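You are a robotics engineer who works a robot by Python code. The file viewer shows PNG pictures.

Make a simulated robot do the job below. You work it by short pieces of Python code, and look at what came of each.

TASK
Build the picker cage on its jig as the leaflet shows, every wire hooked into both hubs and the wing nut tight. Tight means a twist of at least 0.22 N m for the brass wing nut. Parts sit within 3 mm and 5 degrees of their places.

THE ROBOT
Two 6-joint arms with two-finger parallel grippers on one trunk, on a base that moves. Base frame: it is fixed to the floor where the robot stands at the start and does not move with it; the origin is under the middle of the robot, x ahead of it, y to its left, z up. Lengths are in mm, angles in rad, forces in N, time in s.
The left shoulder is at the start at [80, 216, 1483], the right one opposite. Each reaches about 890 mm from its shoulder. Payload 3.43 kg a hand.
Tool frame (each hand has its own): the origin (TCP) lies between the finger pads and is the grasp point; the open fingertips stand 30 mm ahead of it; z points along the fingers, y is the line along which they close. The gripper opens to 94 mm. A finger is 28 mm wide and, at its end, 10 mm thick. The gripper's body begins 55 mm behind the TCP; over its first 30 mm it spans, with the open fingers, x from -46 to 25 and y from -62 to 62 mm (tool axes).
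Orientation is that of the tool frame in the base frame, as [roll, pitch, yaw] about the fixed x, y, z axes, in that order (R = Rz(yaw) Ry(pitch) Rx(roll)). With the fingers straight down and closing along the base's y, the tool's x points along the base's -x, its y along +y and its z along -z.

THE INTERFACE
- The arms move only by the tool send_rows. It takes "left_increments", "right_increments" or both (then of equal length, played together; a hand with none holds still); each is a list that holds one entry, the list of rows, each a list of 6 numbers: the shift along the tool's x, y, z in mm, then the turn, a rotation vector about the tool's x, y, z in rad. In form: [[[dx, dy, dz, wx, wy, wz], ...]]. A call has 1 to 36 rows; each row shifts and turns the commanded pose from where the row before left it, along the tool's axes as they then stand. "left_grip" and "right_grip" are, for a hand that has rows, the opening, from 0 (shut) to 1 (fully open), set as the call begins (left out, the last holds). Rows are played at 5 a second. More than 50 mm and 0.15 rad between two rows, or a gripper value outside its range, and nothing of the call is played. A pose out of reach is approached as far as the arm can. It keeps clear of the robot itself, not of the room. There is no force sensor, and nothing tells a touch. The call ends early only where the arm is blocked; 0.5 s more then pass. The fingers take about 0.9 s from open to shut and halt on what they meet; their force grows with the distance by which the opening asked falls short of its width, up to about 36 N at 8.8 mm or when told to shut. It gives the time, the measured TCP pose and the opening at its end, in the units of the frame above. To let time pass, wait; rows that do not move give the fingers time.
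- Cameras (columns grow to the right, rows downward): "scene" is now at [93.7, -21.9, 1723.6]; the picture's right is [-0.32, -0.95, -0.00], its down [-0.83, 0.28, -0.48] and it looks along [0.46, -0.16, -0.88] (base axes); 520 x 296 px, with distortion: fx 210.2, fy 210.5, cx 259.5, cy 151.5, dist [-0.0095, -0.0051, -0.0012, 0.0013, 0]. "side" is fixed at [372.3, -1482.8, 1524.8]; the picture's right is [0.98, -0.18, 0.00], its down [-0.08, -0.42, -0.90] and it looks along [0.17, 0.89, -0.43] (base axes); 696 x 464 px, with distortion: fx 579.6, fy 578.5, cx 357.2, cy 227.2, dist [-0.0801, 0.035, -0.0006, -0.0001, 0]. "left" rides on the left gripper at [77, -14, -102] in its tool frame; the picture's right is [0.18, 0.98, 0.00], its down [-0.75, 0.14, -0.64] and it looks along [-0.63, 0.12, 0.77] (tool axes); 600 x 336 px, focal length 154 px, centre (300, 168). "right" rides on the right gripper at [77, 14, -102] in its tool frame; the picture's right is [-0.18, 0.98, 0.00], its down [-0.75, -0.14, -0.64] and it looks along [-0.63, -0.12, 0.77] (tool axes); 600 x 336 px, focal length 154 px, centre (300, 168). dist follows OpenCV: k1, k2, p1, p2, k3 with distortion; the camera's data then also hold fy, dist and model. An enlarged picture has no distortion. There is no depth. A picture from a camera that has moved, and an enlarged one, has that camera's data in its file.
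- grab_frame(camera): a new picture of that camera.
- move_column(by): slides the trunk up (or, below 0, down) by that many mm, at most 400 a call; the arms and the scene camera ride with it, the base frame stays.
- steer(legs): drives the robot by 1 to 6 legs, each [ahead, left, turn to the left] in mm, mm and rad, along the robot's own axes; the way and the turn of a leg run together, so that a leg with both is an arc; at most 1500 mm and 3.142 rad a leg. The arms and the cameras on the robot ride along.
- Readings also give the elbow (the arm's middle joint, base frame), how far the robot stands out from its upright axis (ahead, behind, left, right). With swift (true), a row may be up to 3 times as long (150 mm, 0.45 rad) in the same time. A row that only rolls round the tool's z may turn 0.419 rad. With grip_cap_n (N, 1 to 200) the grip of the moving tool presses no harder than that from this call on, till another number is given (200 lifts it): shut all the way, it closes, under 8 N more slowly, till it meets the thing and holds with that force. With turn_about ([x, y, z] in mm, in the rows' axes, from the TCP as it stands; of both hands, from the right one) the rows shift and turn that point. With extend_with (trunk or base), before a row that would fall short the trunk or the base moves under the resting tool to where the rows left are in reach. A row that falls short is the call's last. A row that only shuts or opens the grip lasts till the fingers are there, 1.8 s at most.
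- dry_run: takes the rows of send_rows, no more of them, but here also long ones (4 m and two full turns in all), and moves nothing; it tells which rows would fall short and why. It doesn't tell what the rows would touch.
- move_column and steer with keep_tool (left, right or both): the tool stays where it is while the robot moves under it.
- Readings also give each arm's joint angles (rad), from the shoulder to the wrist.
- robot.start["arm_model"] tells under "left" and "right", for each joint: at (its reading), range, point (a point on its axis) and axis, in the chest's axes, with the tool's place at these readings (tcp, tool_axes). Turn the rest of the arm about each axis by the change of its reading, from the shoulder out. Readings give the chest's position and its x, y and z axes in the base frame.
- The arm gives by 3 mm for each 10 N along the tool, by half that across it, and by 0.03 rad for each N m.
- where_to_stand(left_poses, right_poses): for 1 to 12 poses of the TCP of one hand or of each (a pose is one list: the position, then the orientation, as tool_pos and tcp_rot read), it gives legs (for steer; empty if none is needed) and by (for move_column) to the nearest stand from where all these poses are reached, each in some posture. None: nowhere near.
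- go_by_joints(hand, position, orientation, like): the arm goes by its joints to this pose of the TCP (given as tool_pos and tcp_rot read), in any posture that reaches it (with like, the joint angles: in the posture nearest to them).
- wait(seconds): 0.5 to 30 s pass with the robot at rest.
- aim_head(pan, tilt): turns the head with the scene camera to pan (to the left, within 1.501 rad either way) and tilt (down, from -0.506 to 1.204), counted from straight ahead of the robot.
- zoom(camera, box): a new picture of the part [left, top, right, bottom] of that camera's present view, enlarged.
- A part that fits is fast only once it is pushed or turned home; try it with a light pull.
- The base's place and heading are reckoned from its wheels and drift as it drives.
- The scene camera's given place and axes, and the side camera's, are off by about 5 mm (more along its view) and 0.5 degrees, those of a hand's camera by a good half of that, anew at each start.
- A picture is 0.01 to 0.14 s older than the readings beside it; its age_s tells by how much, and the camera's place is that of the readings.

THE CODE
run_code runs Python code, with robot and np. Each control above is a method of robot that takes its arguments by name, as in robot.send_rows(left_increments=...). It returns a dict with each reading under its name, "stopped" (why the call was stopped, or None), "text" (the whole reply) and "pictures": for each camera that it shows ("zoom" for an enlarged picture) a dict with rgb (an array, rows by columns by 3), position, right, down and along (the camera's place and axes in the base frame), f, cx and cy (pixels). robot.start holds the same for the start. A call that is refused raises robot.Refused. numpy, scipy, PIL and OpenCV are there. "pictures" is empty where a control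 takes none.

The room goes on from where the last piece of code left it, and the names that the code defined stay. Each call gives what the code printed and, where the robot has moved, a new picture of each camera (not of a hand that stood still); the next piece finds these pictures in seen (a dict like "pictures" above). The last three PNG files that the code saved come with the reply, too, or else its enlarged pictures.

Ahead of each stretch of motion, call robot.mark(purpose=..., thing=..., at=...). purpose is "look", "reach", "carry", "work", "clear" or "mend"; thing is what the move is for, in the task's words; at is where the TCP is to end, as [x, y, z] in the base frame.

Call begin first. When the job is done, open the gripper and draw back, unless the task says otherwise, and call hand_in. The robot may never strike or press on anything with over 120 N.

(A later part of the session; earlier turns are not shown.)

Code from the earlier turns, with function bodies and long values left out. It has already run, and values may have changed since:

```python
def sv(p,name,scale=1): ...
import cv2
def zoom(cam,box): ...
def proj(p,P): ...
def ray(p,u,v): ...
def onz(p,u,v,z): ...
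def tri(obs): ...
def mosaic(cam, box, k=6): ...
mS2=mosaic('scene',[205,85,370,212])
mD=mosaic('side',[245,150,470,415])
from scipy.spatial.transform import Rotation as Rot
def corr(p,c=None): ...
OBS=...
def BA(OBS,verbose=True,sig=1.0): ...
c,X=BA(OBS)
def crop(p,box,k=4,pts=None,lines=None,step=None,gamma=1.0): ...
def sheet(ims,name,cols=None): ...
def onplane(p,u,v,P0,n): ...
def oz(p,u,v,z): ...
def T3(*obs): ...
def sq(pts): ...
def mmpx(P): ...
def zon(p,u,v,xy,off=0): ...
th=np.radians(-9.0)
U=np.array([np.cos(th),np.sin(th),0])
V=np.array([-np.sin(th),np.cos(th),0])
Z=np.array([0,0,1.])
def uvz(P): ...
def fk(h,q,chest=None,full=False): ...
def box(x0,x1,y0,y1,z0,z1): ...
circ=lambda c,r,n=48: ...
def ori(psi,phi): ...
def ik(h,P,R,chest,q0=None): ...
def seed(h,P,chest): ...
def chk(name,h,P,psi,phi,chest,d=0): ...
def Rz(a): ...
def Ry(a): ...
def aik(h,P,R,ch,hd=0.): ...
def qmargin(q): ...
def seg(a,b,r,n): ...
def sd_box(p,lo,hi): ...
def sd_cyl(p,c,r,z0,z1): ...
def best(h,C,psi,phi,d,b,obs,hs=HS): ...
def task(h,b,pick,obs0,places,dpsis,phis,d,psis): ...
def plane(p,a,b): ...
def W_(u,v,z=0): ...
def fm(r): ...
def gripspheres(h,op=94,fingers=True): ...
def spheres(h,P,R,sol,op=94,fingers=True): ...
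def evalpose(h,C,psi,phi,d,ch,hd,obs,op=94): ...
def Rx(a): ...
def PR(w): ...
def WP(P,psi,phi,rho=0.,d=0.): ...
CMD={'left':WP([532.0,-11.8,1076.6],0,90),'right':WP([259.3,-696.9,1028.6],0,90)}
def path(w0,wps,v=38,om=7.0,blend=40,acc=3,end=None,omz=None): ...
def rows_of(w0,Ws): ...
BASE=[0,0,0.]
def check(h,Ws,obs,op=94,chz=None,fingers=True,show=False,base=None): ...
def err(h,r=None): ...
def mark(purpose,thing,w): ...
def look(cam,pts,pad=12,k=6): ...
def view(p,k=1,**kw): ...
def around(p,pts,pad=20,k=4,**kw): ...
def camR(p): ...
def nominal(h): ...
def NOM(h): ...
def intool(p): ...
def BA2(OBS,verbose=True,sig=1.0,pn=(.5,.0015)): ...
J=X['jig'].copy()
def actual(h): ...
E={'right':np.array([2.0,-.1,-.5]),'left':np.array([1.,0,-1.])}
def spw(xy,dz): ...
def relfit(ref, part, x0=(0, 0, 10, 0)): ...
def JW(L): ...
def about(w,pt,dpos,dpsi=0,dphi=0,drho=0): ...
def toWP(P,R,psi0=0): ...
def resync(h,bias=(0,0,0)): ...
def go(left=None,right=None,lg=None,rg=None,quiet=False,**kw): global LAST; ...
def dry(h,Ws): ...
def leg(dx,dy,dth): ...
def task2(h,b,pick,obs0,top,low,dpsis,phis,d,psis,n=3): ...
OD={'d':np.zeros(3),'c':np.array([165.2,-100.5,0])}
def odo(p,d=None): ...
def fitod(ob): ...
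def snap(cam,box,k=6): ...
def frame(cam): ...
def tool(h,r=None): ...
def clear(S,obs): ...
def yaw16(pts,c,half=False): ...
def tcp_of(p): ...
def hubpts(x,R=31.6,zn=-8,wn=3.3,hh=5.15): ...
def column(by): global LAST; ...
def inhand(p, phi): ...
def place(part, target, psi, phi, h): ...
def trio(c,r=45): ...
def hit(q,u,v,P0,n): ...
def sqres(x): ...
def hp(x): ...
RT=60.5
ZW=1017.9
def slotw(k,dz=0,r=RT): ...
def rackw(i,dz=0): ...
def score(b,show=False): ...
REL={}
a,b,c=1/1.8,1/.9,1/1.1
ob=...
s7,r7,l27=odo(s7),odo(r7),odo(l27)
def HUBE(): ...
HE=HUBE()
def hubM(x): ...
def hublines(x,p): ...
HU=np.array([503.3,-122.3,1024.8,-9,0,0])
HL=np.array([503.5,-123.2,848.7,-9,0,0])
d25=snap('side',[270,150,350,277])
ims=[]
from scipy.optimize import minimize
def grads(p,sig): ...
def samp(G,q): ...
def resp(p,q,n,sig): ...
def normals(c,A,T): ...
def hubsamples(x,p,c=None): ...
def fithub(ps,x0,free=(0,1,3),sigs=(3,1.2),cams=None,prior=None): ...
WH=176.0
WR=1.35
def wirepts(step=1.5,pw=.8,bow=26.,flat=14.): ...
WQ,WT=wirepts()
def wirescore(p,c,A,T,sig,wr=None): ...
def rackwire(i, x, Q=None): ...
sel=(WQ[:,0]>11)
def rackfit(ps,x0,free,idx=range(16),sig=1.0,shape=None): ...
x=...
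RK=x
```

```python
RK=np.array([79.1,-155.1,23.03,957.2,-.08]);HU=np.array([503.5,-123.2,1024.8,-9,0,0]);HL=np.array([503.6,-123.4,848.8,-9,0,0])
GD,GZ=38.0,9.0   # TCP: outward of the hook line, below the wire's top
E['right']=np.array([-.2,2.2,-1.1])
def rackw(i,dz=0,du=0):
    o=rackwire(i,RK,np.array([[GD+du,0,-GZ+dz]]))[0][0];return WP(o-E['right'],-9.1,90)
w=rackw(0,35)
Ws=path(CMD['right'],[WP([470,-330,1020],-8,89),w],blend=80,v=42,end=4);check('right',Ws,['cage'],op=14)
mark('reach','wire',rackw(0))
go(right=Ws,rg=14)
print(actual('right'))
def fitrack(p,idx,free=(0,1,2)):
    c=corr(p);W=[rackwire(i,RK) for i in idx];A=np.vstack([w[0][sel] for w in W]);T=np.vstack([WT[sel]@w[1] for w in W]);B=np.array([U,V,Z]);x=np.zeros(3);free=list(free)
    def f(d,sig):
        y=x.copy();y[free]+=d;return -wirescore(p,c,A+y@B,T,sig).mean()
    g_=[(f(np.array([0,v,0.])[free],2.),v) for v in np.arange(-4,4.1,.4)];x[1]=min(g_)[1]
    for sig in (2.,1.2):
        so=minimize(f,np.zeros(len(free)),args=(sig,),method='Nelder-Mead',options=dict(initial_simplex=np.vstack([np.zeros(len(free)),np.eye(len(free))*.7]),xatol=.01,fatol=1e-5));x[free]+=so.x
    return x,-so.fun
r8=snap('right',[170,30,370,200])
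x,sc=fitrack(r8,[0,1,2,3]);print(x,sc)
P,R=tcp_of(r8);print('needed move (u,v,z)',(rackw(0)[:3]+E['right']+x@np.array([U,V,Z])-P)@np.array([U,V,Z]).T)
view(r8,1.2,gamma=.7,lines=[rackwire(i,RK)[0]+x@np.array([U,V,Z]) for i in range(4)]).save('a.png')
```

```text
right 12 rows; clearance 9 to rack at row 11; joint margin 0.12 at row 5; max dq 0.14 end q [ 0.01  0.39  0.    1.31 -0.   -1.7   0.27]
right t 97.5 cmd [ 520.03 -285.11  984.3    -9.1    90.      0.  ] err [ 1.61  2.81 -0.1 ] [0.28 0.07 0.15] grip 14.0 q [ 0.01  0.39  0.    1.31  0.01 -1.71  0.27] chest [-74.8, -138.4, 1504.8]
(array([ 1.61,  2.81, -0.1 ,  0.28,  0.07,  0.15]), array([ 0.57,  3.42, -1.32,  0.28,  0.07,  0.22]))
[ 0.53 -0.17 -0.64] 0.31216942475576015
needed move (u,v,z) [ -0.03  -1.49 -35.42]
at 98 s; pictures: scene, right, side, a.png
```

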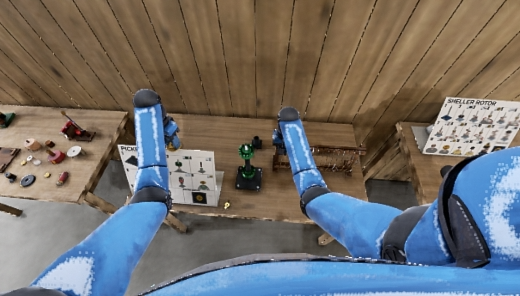

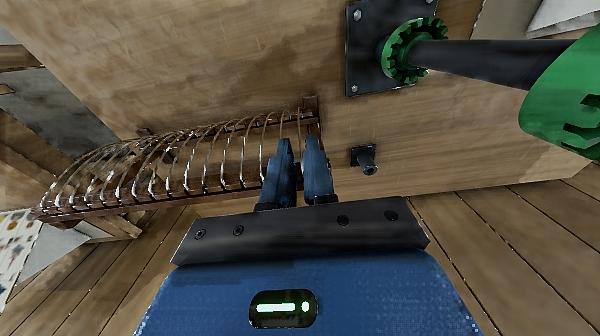

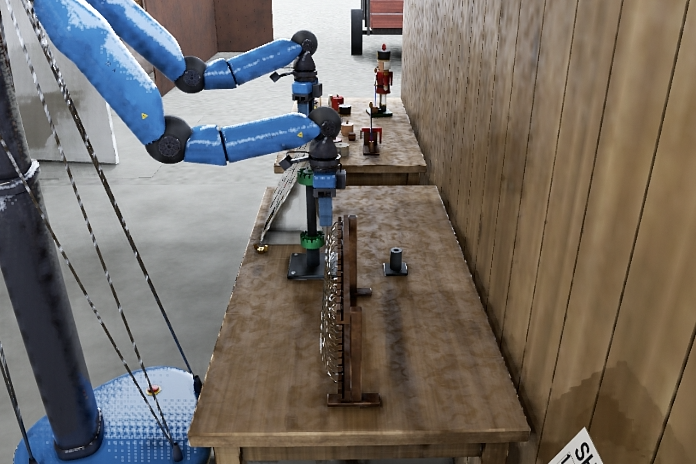

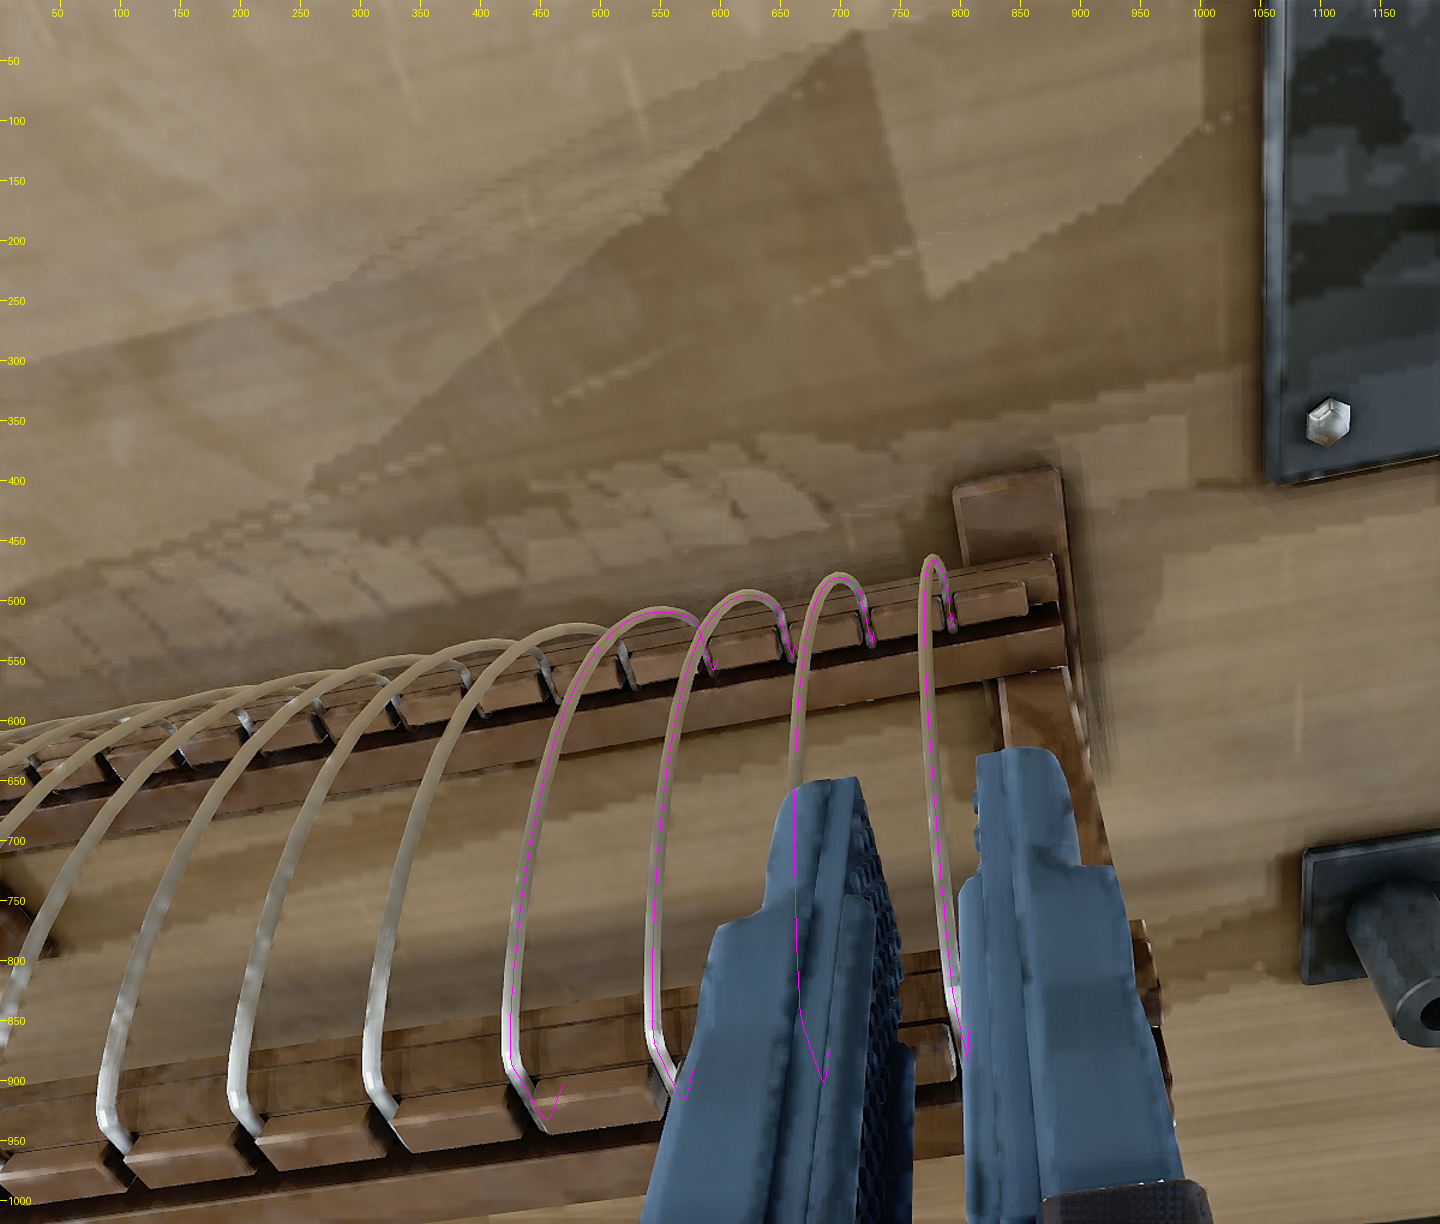

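```python
P,R=PR(CMD['right']);CMD['right']=toWP(P+[1.1,3.1,-.7],Rot.from_rotvec(np.radians([.27,.07,.18])).as_matrix()@R,CMD['right'][3]);E['right']=np.zeros(3);print(CMD['right'])
B3=np.array([U,V,Z])
def graspfrom(p,x,i):
    P,R=tcp_of(p);return WP(CMD['right'][:3]+(rackw(i)[:3]+E['right']+x@B3-P),-9.1,90)
g=graspfrom(r8,x,0);print(g,rackw(0))
go(right=path(CMD['right'],[g],v=14,acc=2))
r9=snap('right',[240,90,340,200]);x9,sc=fitrack(r9,[0,1,2]);print(x9,sc,(graspfrom(r9,x9,0)-CMD['right'])[:3]@B3.T)
go(right=[g],rg=0,grip_cap_n=200)
r10=snap('right',[240,90,340,200]);d26=look('side',trio(g[:3]-[0,0,15],45),2)
sheet([view(r9,1.2,gamma=.7),view(r10,1.2,gamma=.7),crop(d26,[20,0,220,230],3,gamma=.7)],'a.png')
```

```text
[ 521.13 -282.01  983.6    -8.92   90.11    0.26]
[ 520.86 -283.48  948.18   -9.1    90.      0.  ] [ 519.83 -282.91  948.2    -9.1    90.      0.  ]
right t 98.6 cmd [ 520.86 -283.48  948.18   -9.1    90.      0.  ] err [-1.53 -1.11 -0.28] [-0.29  0.22  0.09] grip 14.0 q [ 0.01  0.4   0.    1.2  -0.   -1.59  0.27] chest [-74.7, -138.4, 1504.8]
[ 0.85 -0.87 -0.  ] 0.28505271459855025 [ 0.87 -0.26  0.53]
right t 99.2 cmd [ 520.86 -283.48  948.18   -9.1    90.      0.  ] err [-1.73 -0.01  1.42] [-0.24  0.16 -0.37] grip 1.6 q [ 0.01  0.4   0.    1.2  -0.   -1.59  0.28] chest [-75.0, -138.3, 1504.8]
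at 99 s; pictures: scene, right, side
```

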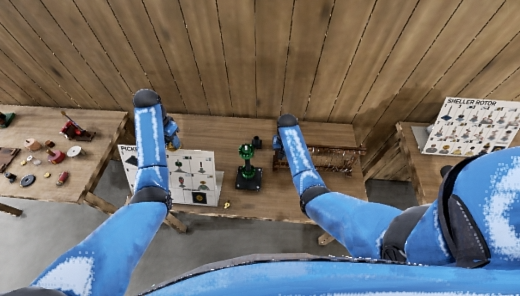

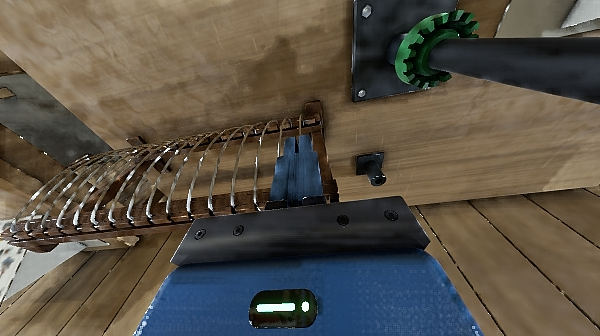

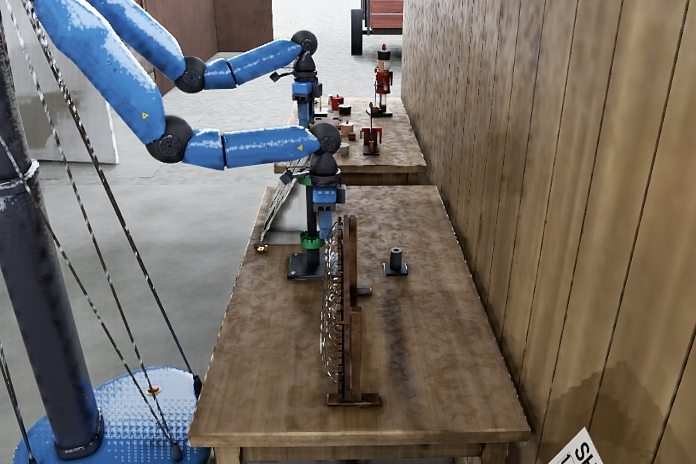

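View /workdir/runs/start0/a.png

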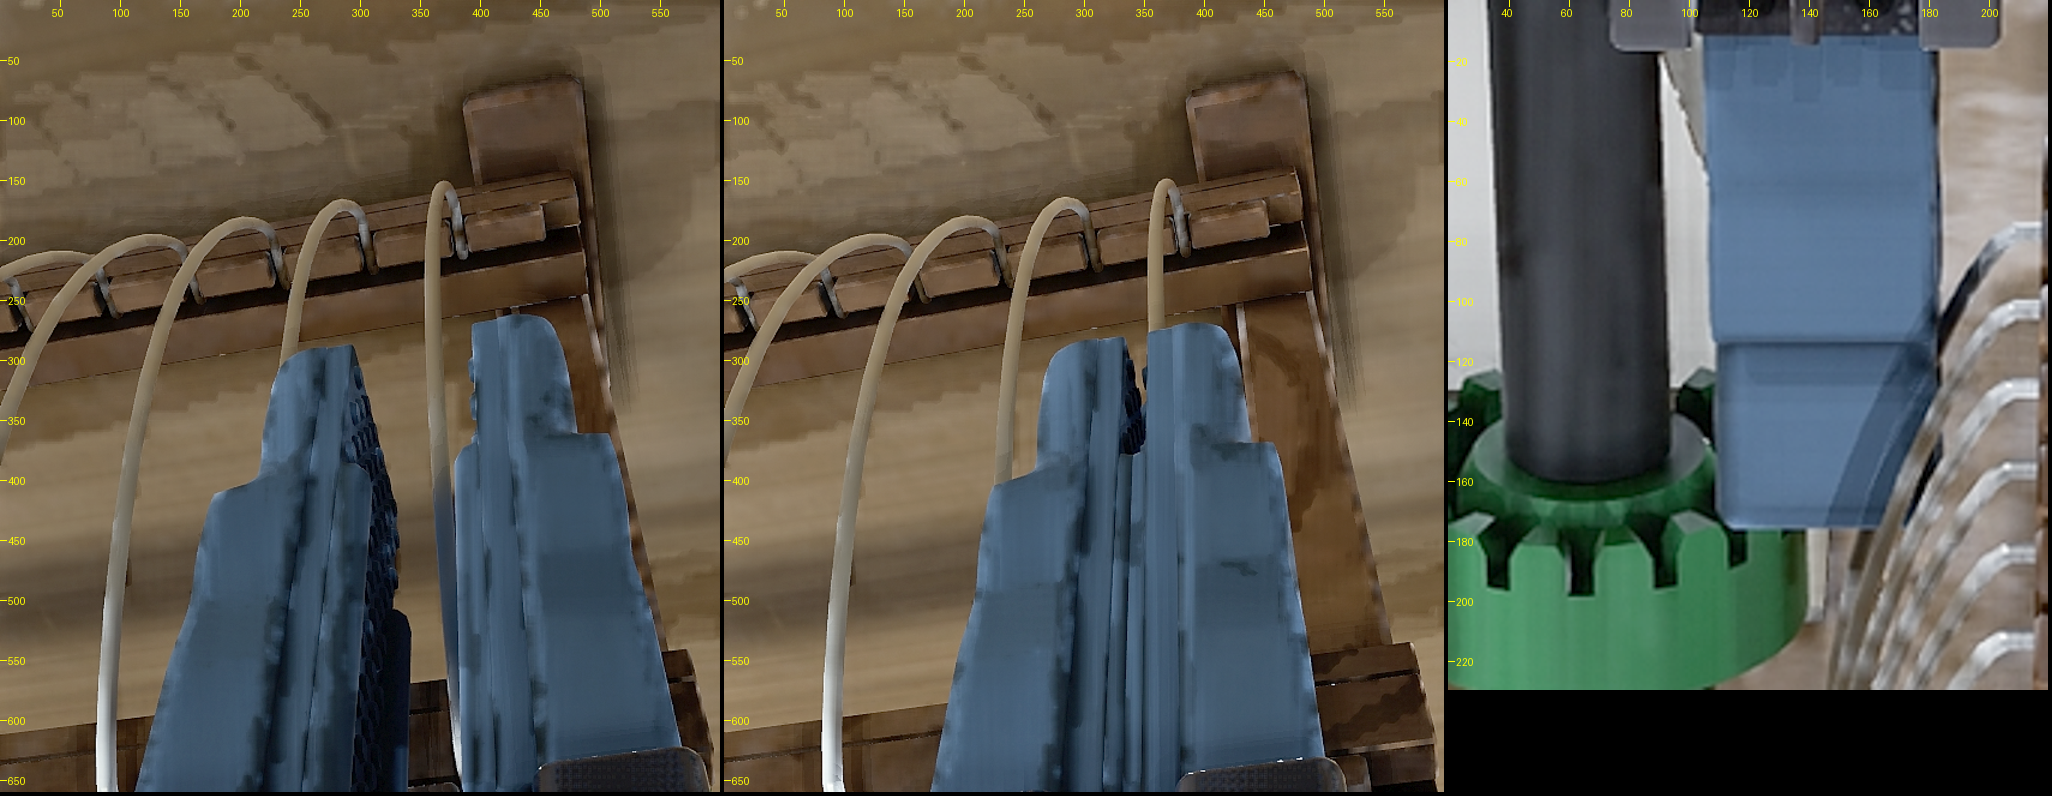

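```python
import inspect
print(WQ[::6].round(1).tolist(), len(WQ), sel.sum() if sel.dtype==bool else len(sel))
print(RT,GD,GZ,ZW,WR)
```

```text
[[0.0, 0.0, -9.3], [0.6, 0.0, -0.6], [9.4, 0.0, 0.0], [16.8, 0.0, -3.4], [21.2, 0.0, -11.2], [25.0, 0.0, -19.4], [28.3, 0.0, -27.7], [31.3, 0.0, -36.2], [33.9, 0.0, -44.8], [36.1, 0.0, -53.6], [37.8, 0.0, -62.4], [39.1, 0.0, -71.3], [39.8, 0.0, -80.3], [40.0, 0.0, -89.3], [39.7, 0.0, -98.3], [38.8, 0.0, -107.2], [37.4, 0.0, -116.1], [35.5, 0.0, -124.9], [33.2, 0.0, -133.6], [30.5, 0.0, -142.2], [27.4, 0.0, -150.7], [23.9, 0.0, -158.9], [20.0, 0.0, -167.0], [15.3, 0.0, -174.7], [6.8, 0.0, -176.0], [0.0, 0.0, -178.9]] 155 128
60.5 38.0 9.0 1017.9 1.35
at 99 s; pictures: none, as the robot has not moved
```

```python
s=frame('scene');d=frame('side');l=frame('left');r=frame('right')
sheet([view(s,2),view(d,1.4),view(l,1.6),view(r,1.6)],'b.png',2)
print(list(OBS.keys()) if 'OBS' in globals() else None)
```

```text
['jig', 'b_nl', 'b_nr', 'b_fl', 'b_fr', 'sp_top', 'hubA', 'hubB', 'cap', 'sleeve', 'nut', 'TL', 'TR', 'R8', 'L9', 'tab_fl', 'leafbase', 'collar', 'rk0', 'rk1']
at 99 s; pictures: none, as the robot has not moved
```

View /workdir/runs/start0/b.png

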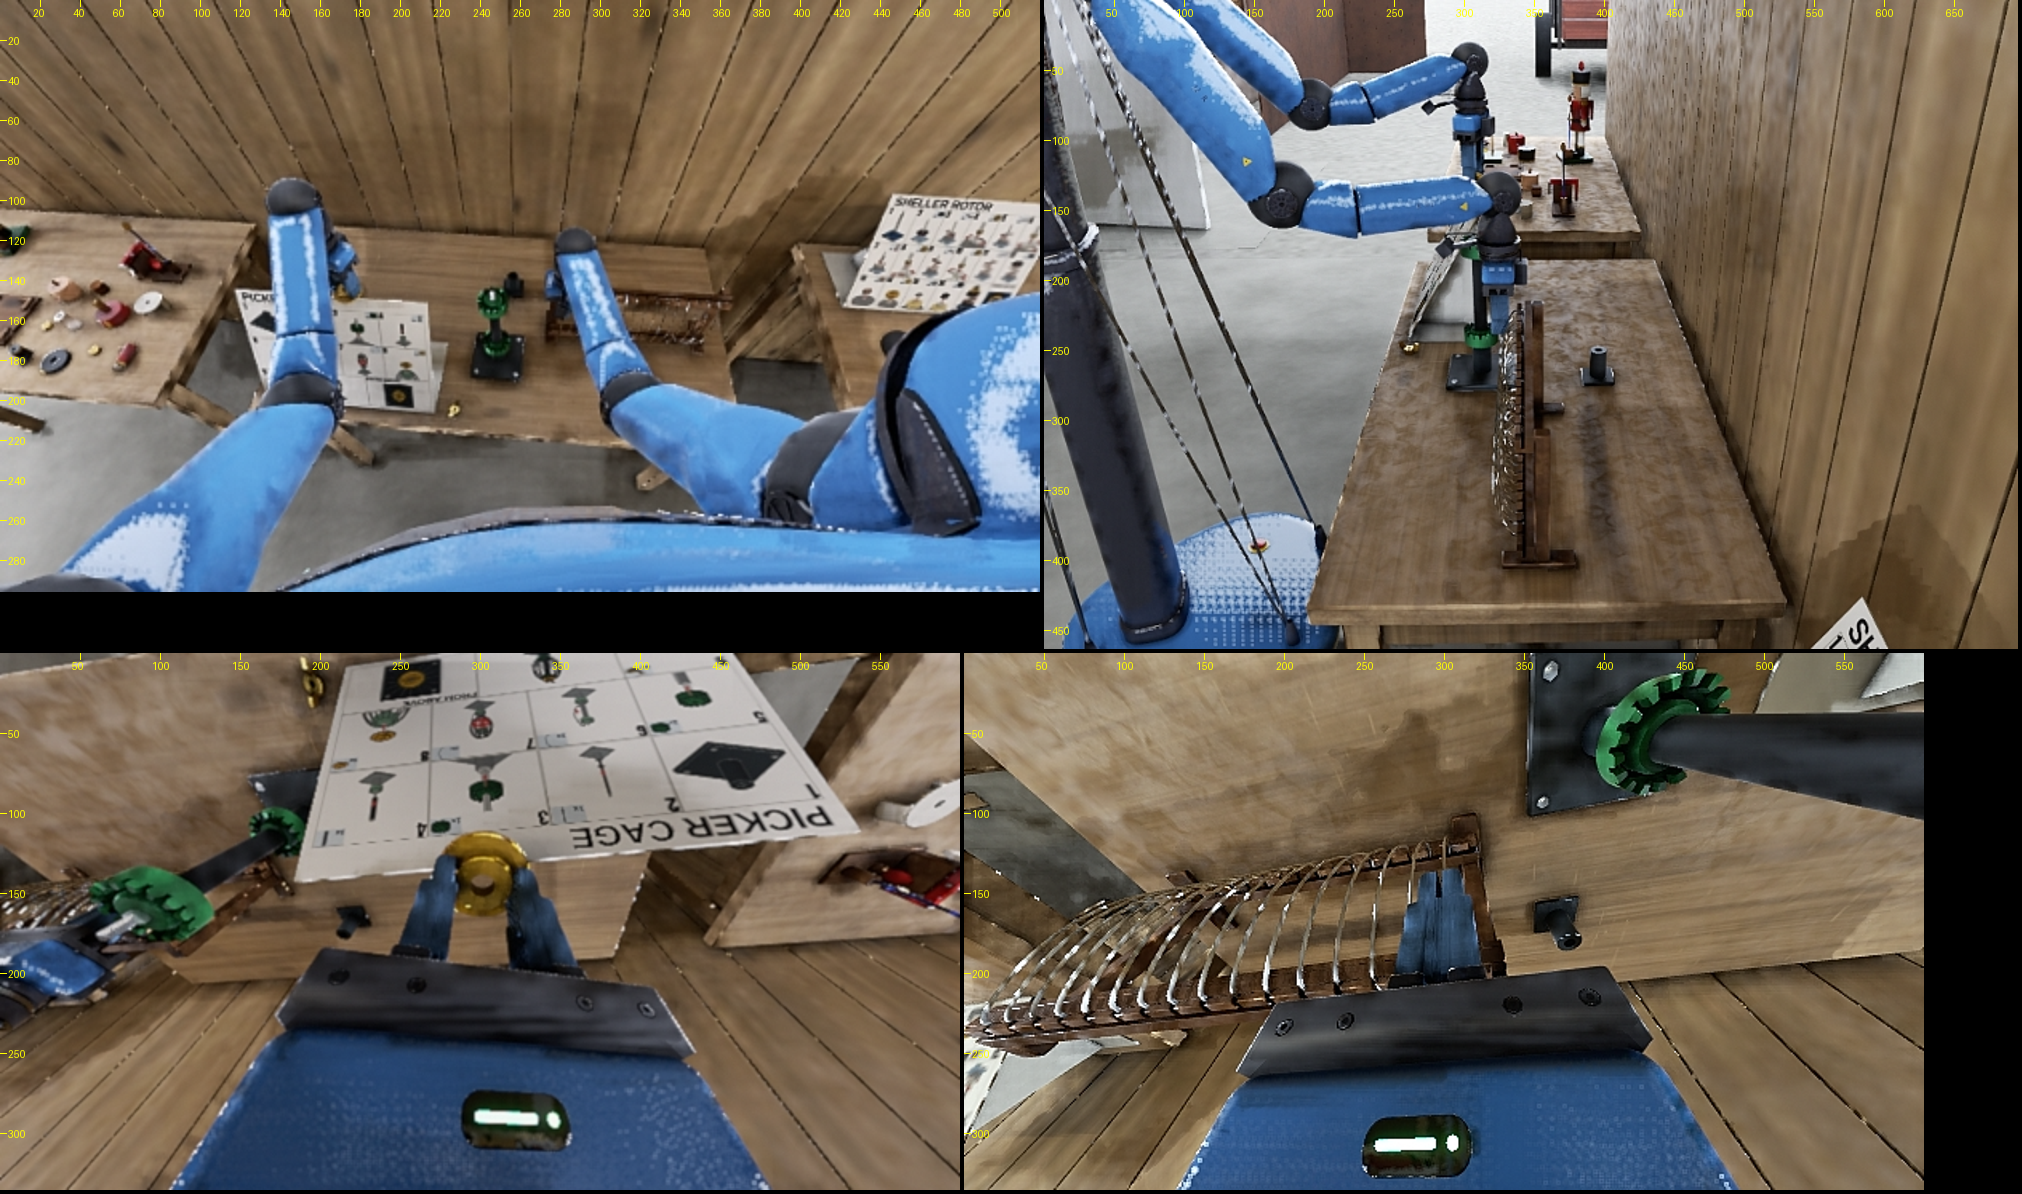

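```python
w=CMD['right'].copy();w[2]+=20
mark('carry','wire',slotw(8))
go(right=path(CMD['right'],[w],v=9,acc=2))
r11=snap('right',[170,30,370,200]);d27=snap('side',[300,195,370,290])
sheet([view(r11,1),view(d27,2)],'a1.png')
print(actual('right'))
```

```text
right t 100.4 cmd [ 520.86 -283.48  968.18   -9.1    90.      0.  ] err [-2.03 -0.01  1.82] [-0.24  0.16 -0.37] grip 1.6 q [ 0.01  0.39  0.    1.26 -0.   -1.66  0.28] chest [-74.7, -138.4, 1504.8]
(array([-2.03, -0.01,  1.82, -0.24,  0.16, -0.37]), array([-0.45, -0.52,  0.32, -0.27,  0.18, -0.42]))
at 100 s; pictures: scene, right, side
```

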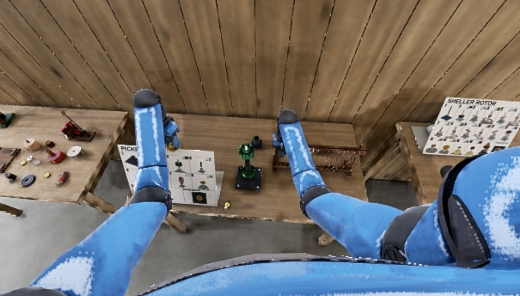

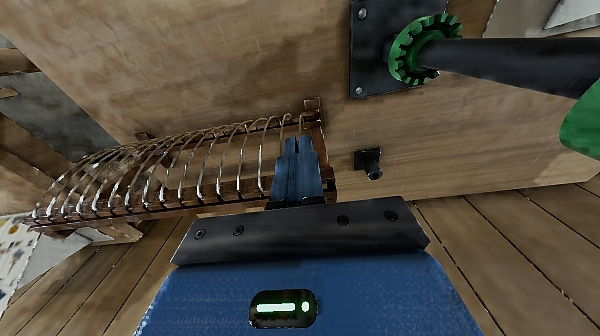

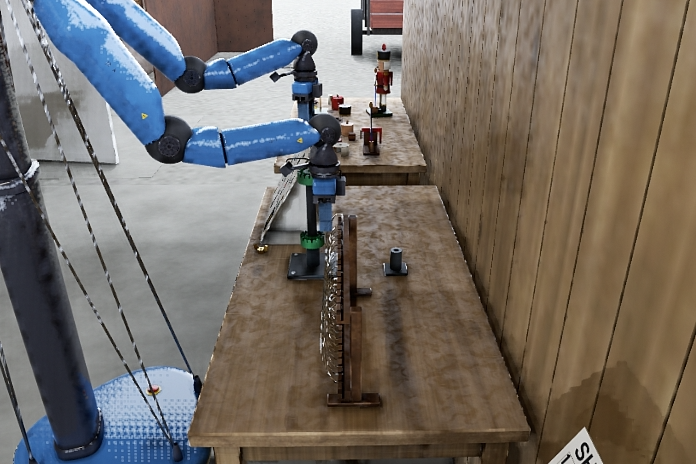

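View /workdir/runs/start0/a1.png

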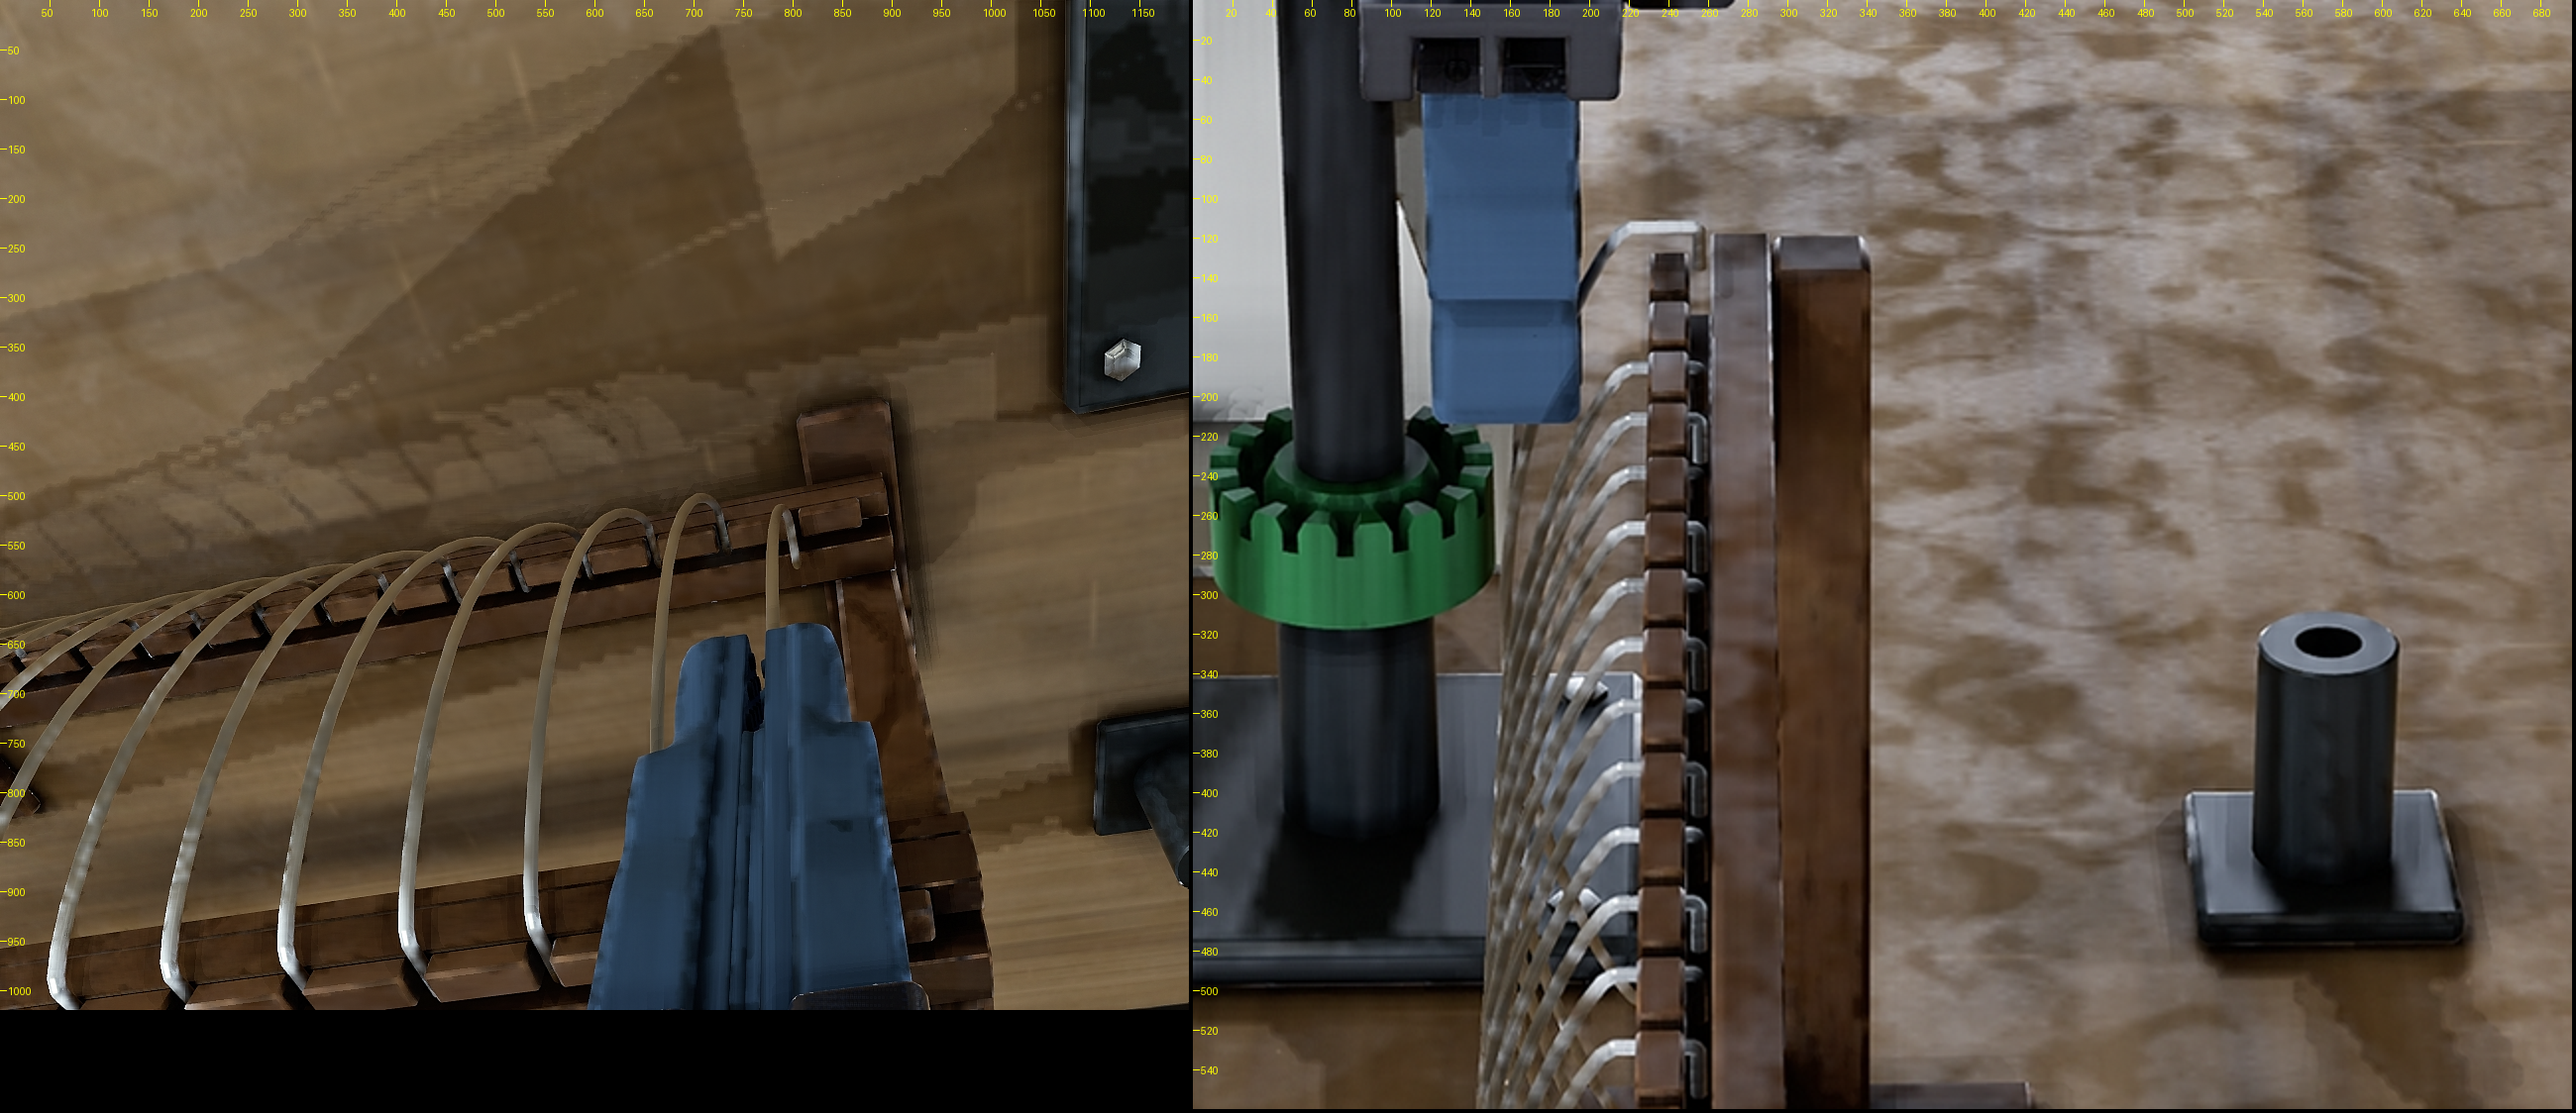

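```python
from scipy.spatial import cKDTree
PIN=np.array([10.,0,-19.])
def wirelocal(x,Q=None):
    Q=WQ if Q is None else Q
    L=np.c_[GD-Q[:,0],Q[:,1],GZ+Q[:,2]]
    Rm=Rot.from_euler('yxz',x[3:6],degrees=True).as_matrix()
    return (L-PIN)@Rm.T+PIN+x[:3],Rm
RL=ori(0,90)
def heldwire(P,R,x=np.zeros(6),Q=None):
    L,Rm=wirelocal(x,Q);M=R@RL.T
    return L@M.T+P,(WT*[-1,1,1])@Rm.T@M.T
KEY=np.array([[0,0,-9.3],[0,0,0],[14,0,0],[0,0,-185.3],[0,0,-176],[14,0,-176],[40,0,-88.]])
def slotwire(k,Q=None,r=22.):
    Q=WQ if Q is None else Q;a=np.radians(-9+22.5*k);er=np.array([np.cos(a),np.sin(a),0]);et=np.array([-np.sin(a),np.cos(a),0])
    return np.array([J[0],J[1],ZW])+er*r+Q@np.array([er,et,Z])
PLACED=[];INRACK=list(range(1,16))
def wcheck(Ws,held=True,op=3,x=np.zeros(6),skip=None,show=False,placed=None,inrack=None):
    placed=PLACED if placed is None else placed;inrack=INRACK if inrack is None else inrack
    T={}
    if placed: T['pw']=cKDTree(np.vstack([slotwire(k) for k in placed]))
    if inrack: T['rw']=cKDTree(np.vstack([rackwire(i,RK)[0] for i in inrack]))
    out=[]
    for i,w in enumerate(Ws):
        P,R=PR(w);S={}
        if held: S['wire']=(heldwire(P,R,x)[0],1.35)
        F=np.array([[a,s*(op/2+b*(10 if z>5 else 16.5)),z] for a in np.linspace(-14,14,8) for s in(-1,1) for b in (0,.5,1) for z in np.r_[np.linspace(-55,4.9,13),np.linspace(5.1,30,8)]])
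        S['fing']=(F@R.T+P,0)
        D={}
        for n,(p,rad) in S.items():
            t=(p-[J[0],J[1],0])@B3.T
            for k_,tr in T.items(): D[n+'-'+k_]=tr.query(p)[0].min()-1.35-rad
            D[n+'-hub']=min(sd_cyl(p,J,32,HU[2]-26,HU[2]).min(),sd_cyl(p,J,32,HL[2]-26,HL[2]).min())-rad
            D[n+'-sp']=min(sd_cyl(p,J,13,820,1000).min(),sd_cyl(p,J,7,820,1053).min(),sd_cyl(p,J,18,750,820).min())-rad
            D[n+'-rack']=min(sd_box(t,[68,-532,935],[115,-128,963]).min(),sd_box(t,[68,-532,751],[115,-128,787]).min(),sd_box(t,[82,-532,751],[115,-128,963]).min())-rad
            a=np.radians(61);nn=np.array([-np.sin(a),0,np.cos(a)]);sl=np.array([np.cos(a),0,np.sin(a)]);o=t-[-28,0,988]
            D[n+'-leaf']=min(sd_box(np.c_[o@sl,t[:,1],o@nn],[-275,137,-4],[31,560,0]).min(),sd_box(t,[-60,190,751],[10,510,870]).min())-rad
            D[n+'-stand']=sd_cyl(p,X['stand'],17,751,814).min()-rad
        k_=min(D,key=D.get);out.append((round(float(D[k_]),1),k_))
        if show: print(i,uvz(w[:3]).round(0),w[3].round(1),out[-1])
    return out
def fitwire(ps,x0=np.zeros(6),free=(0,1,2,3,4),mask=None,PRs=None,sigs=(2.5,1.2),lam=.0):
    x=np.array(x0,float);free=list(free);cs=[corr(p) for p in ps]
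    PRs=PRs or [tcp_of(p) if p['cam']=='right' else PR(CMD['right']) for p in ps]
    ms=[(WQ[:,2]<-75) if p['cam']=='right' else ((WQ[:,2]>-15)|(WQ[:,2]<-45)) for p in ps] if mask is None else mask
    def f(d,sig):
        y=x.copy();y[free]+=d;s_=0
        for p,c,(P,R),m in zip(ps,cs,PRs,ms):
            A,T=heldwire(P,R,y);s_+=wirescore(p,c,A[m],T[m],sig).mean()
        return -s_/len(ps)+lam*(y**2).sum()
    for sig in sigs:
        so=minimize(f,np.zeros(len(free)),args=(sig,),method='Nelder-Mead',options=dict(initial_simplex=np.vstack([np.zeros(len(free)),np.eye(len(free))*.5]),xatol=.01,fatol=1e-5));x[free]+=so.x
    return x,-so.fun
x,s_=fitwire([r11],free=(3,4));print(x,s_)
x2,s_=fitwire([r11],free=(0,1,3,4));print(x2,s_)
P,R=tcp_of(r11)
sheet([crop(r11,[740,470,860,660],6,lines=[heldwire(P,R)[0]]),crop(r11,[740,470,860,660],6,lines=[heldwire(P,R,x)[0]]),crop(d27,[120,90,290,280],5,lines=[heldwire(*PR(CMD['right']))[0]])],'a2.png')
def Wt(u,v,z,psi): return WP(W_(u,v,z),psi,90)
Ws=path(CMD['right'],[Wt(10,-153,985,-9.1),Wt(-105,-60,1033,-9),Wt(-105,0,1031,-9),slotw(8,22)],v=34,blend=45)
wcheck(Ws,show=True);check('right',Ws,['sp1'],op=3,fingers=False)
```

```text
[ 0.    0.    0.   -0.46  0.    0.  ] 0.3140345354901056
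[ 7.39 -0.93  0.    3.11  0.22  0.  ] 0.3371529294762032
0 [  33. -155.  973.] -9.1 (8.2, 'wire-rack')
1 [  15. -150.  982.] -9.1 (22.1, 'wire-rack')
2 [ -10. -136.  993.] -9.1 (42.3, 'wire-rw')
3 [ -33. -118. 1003.] -9.1 (67.4, 'wire-rw')
4 [ -55. -100. 1012.] -9.0 (60.0, 'fing-hub')
5 [ -78.  -82. 1022.] -9.0 (57.5, 'wire-hub')
6 [ -97.  -59. 1029.] -9.0 (50.0, 'wire-hub')
7 [-105.  -30. 1032.] -9.0 (40.6, 'wire-hub')
8 [ -90.   -5. 1031.] -9.0 (20.2, 'wire-hub')
9 [ -71.   -0. 1031.] -9.0 (4.5, 'wire-hub')
10 [ -61.    0. 1031.] -9.0 (4.5, 'wire-hub')
right 11 rows; clearance 49 to sp1 at row 10; joint margin 0.07 at row 6; max dq 0.11 end q [-0.38  0.34  0.    1.53  0.   -1.87  0.66]
at 100 s; pictures: none, as the robot has not moved
```

View /workdir/runs/start0/a2.png

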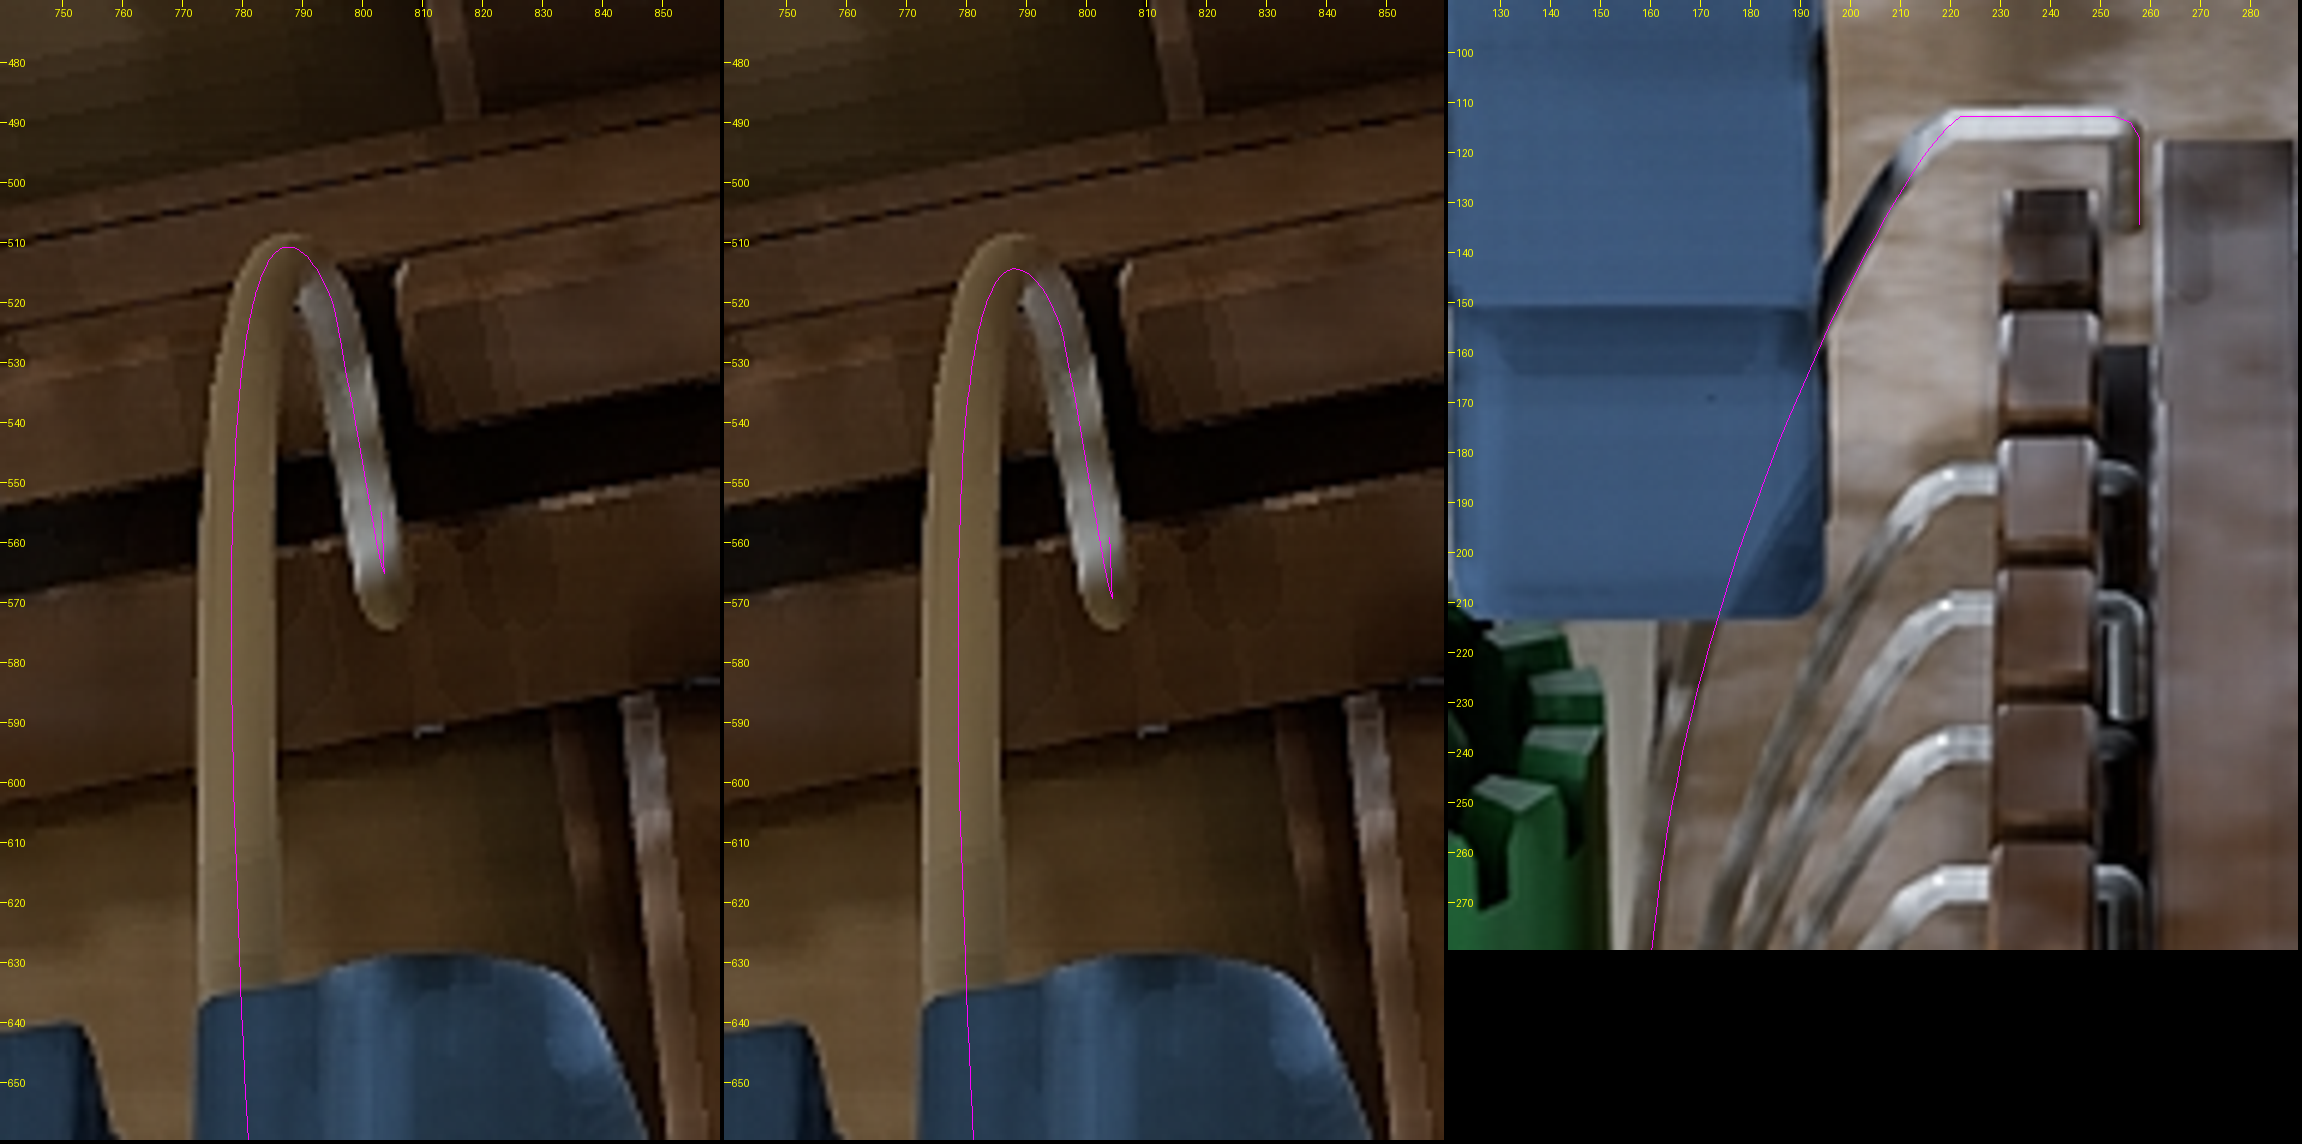

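```python
Ws=path(CMD['right'],[Wt(10,-153,985,-9.1),Wt(-100,-60,1032,-9),Wt(-100,0,1031,-9),slotw(8,22)],v=32,blend=45,end=4)
mark('carry','wire',slotw(8))
go(right=Ws)
r12=snap('right',[240,70,360,170]);d28=snap('side',[270,150,350,277]);l28=snap('left',[45,0,245,190]);s28=snap('scene',[215,125,290,218])
sheet([view(r12,1.5),view(d28,1.5)],'a3.png');sheet([view(l28,1),view(s28,2)],'a4.png')
print(actual('right'))
```

```text
right t 103.2 cmd [ 443.74 -113.88 1030.9    -9.     90.      0.  ] err [-1.91  0.85  0.5 ] [ 0.02 -0.06 -0.07] grip 1.6 q [-0.38  0.34  0.    1.54  0.   -1.88  0.66] chest [-74.9, -138.1, 1504.8]
(array([-1.91,  0.85,  0.5 ,  0.02, -0.06, -0.07]), array([ 0.89,  0.83,  0.52,  0.16,  0.01, -0.03]))
at 103 s; pictures: scene, right, side
```

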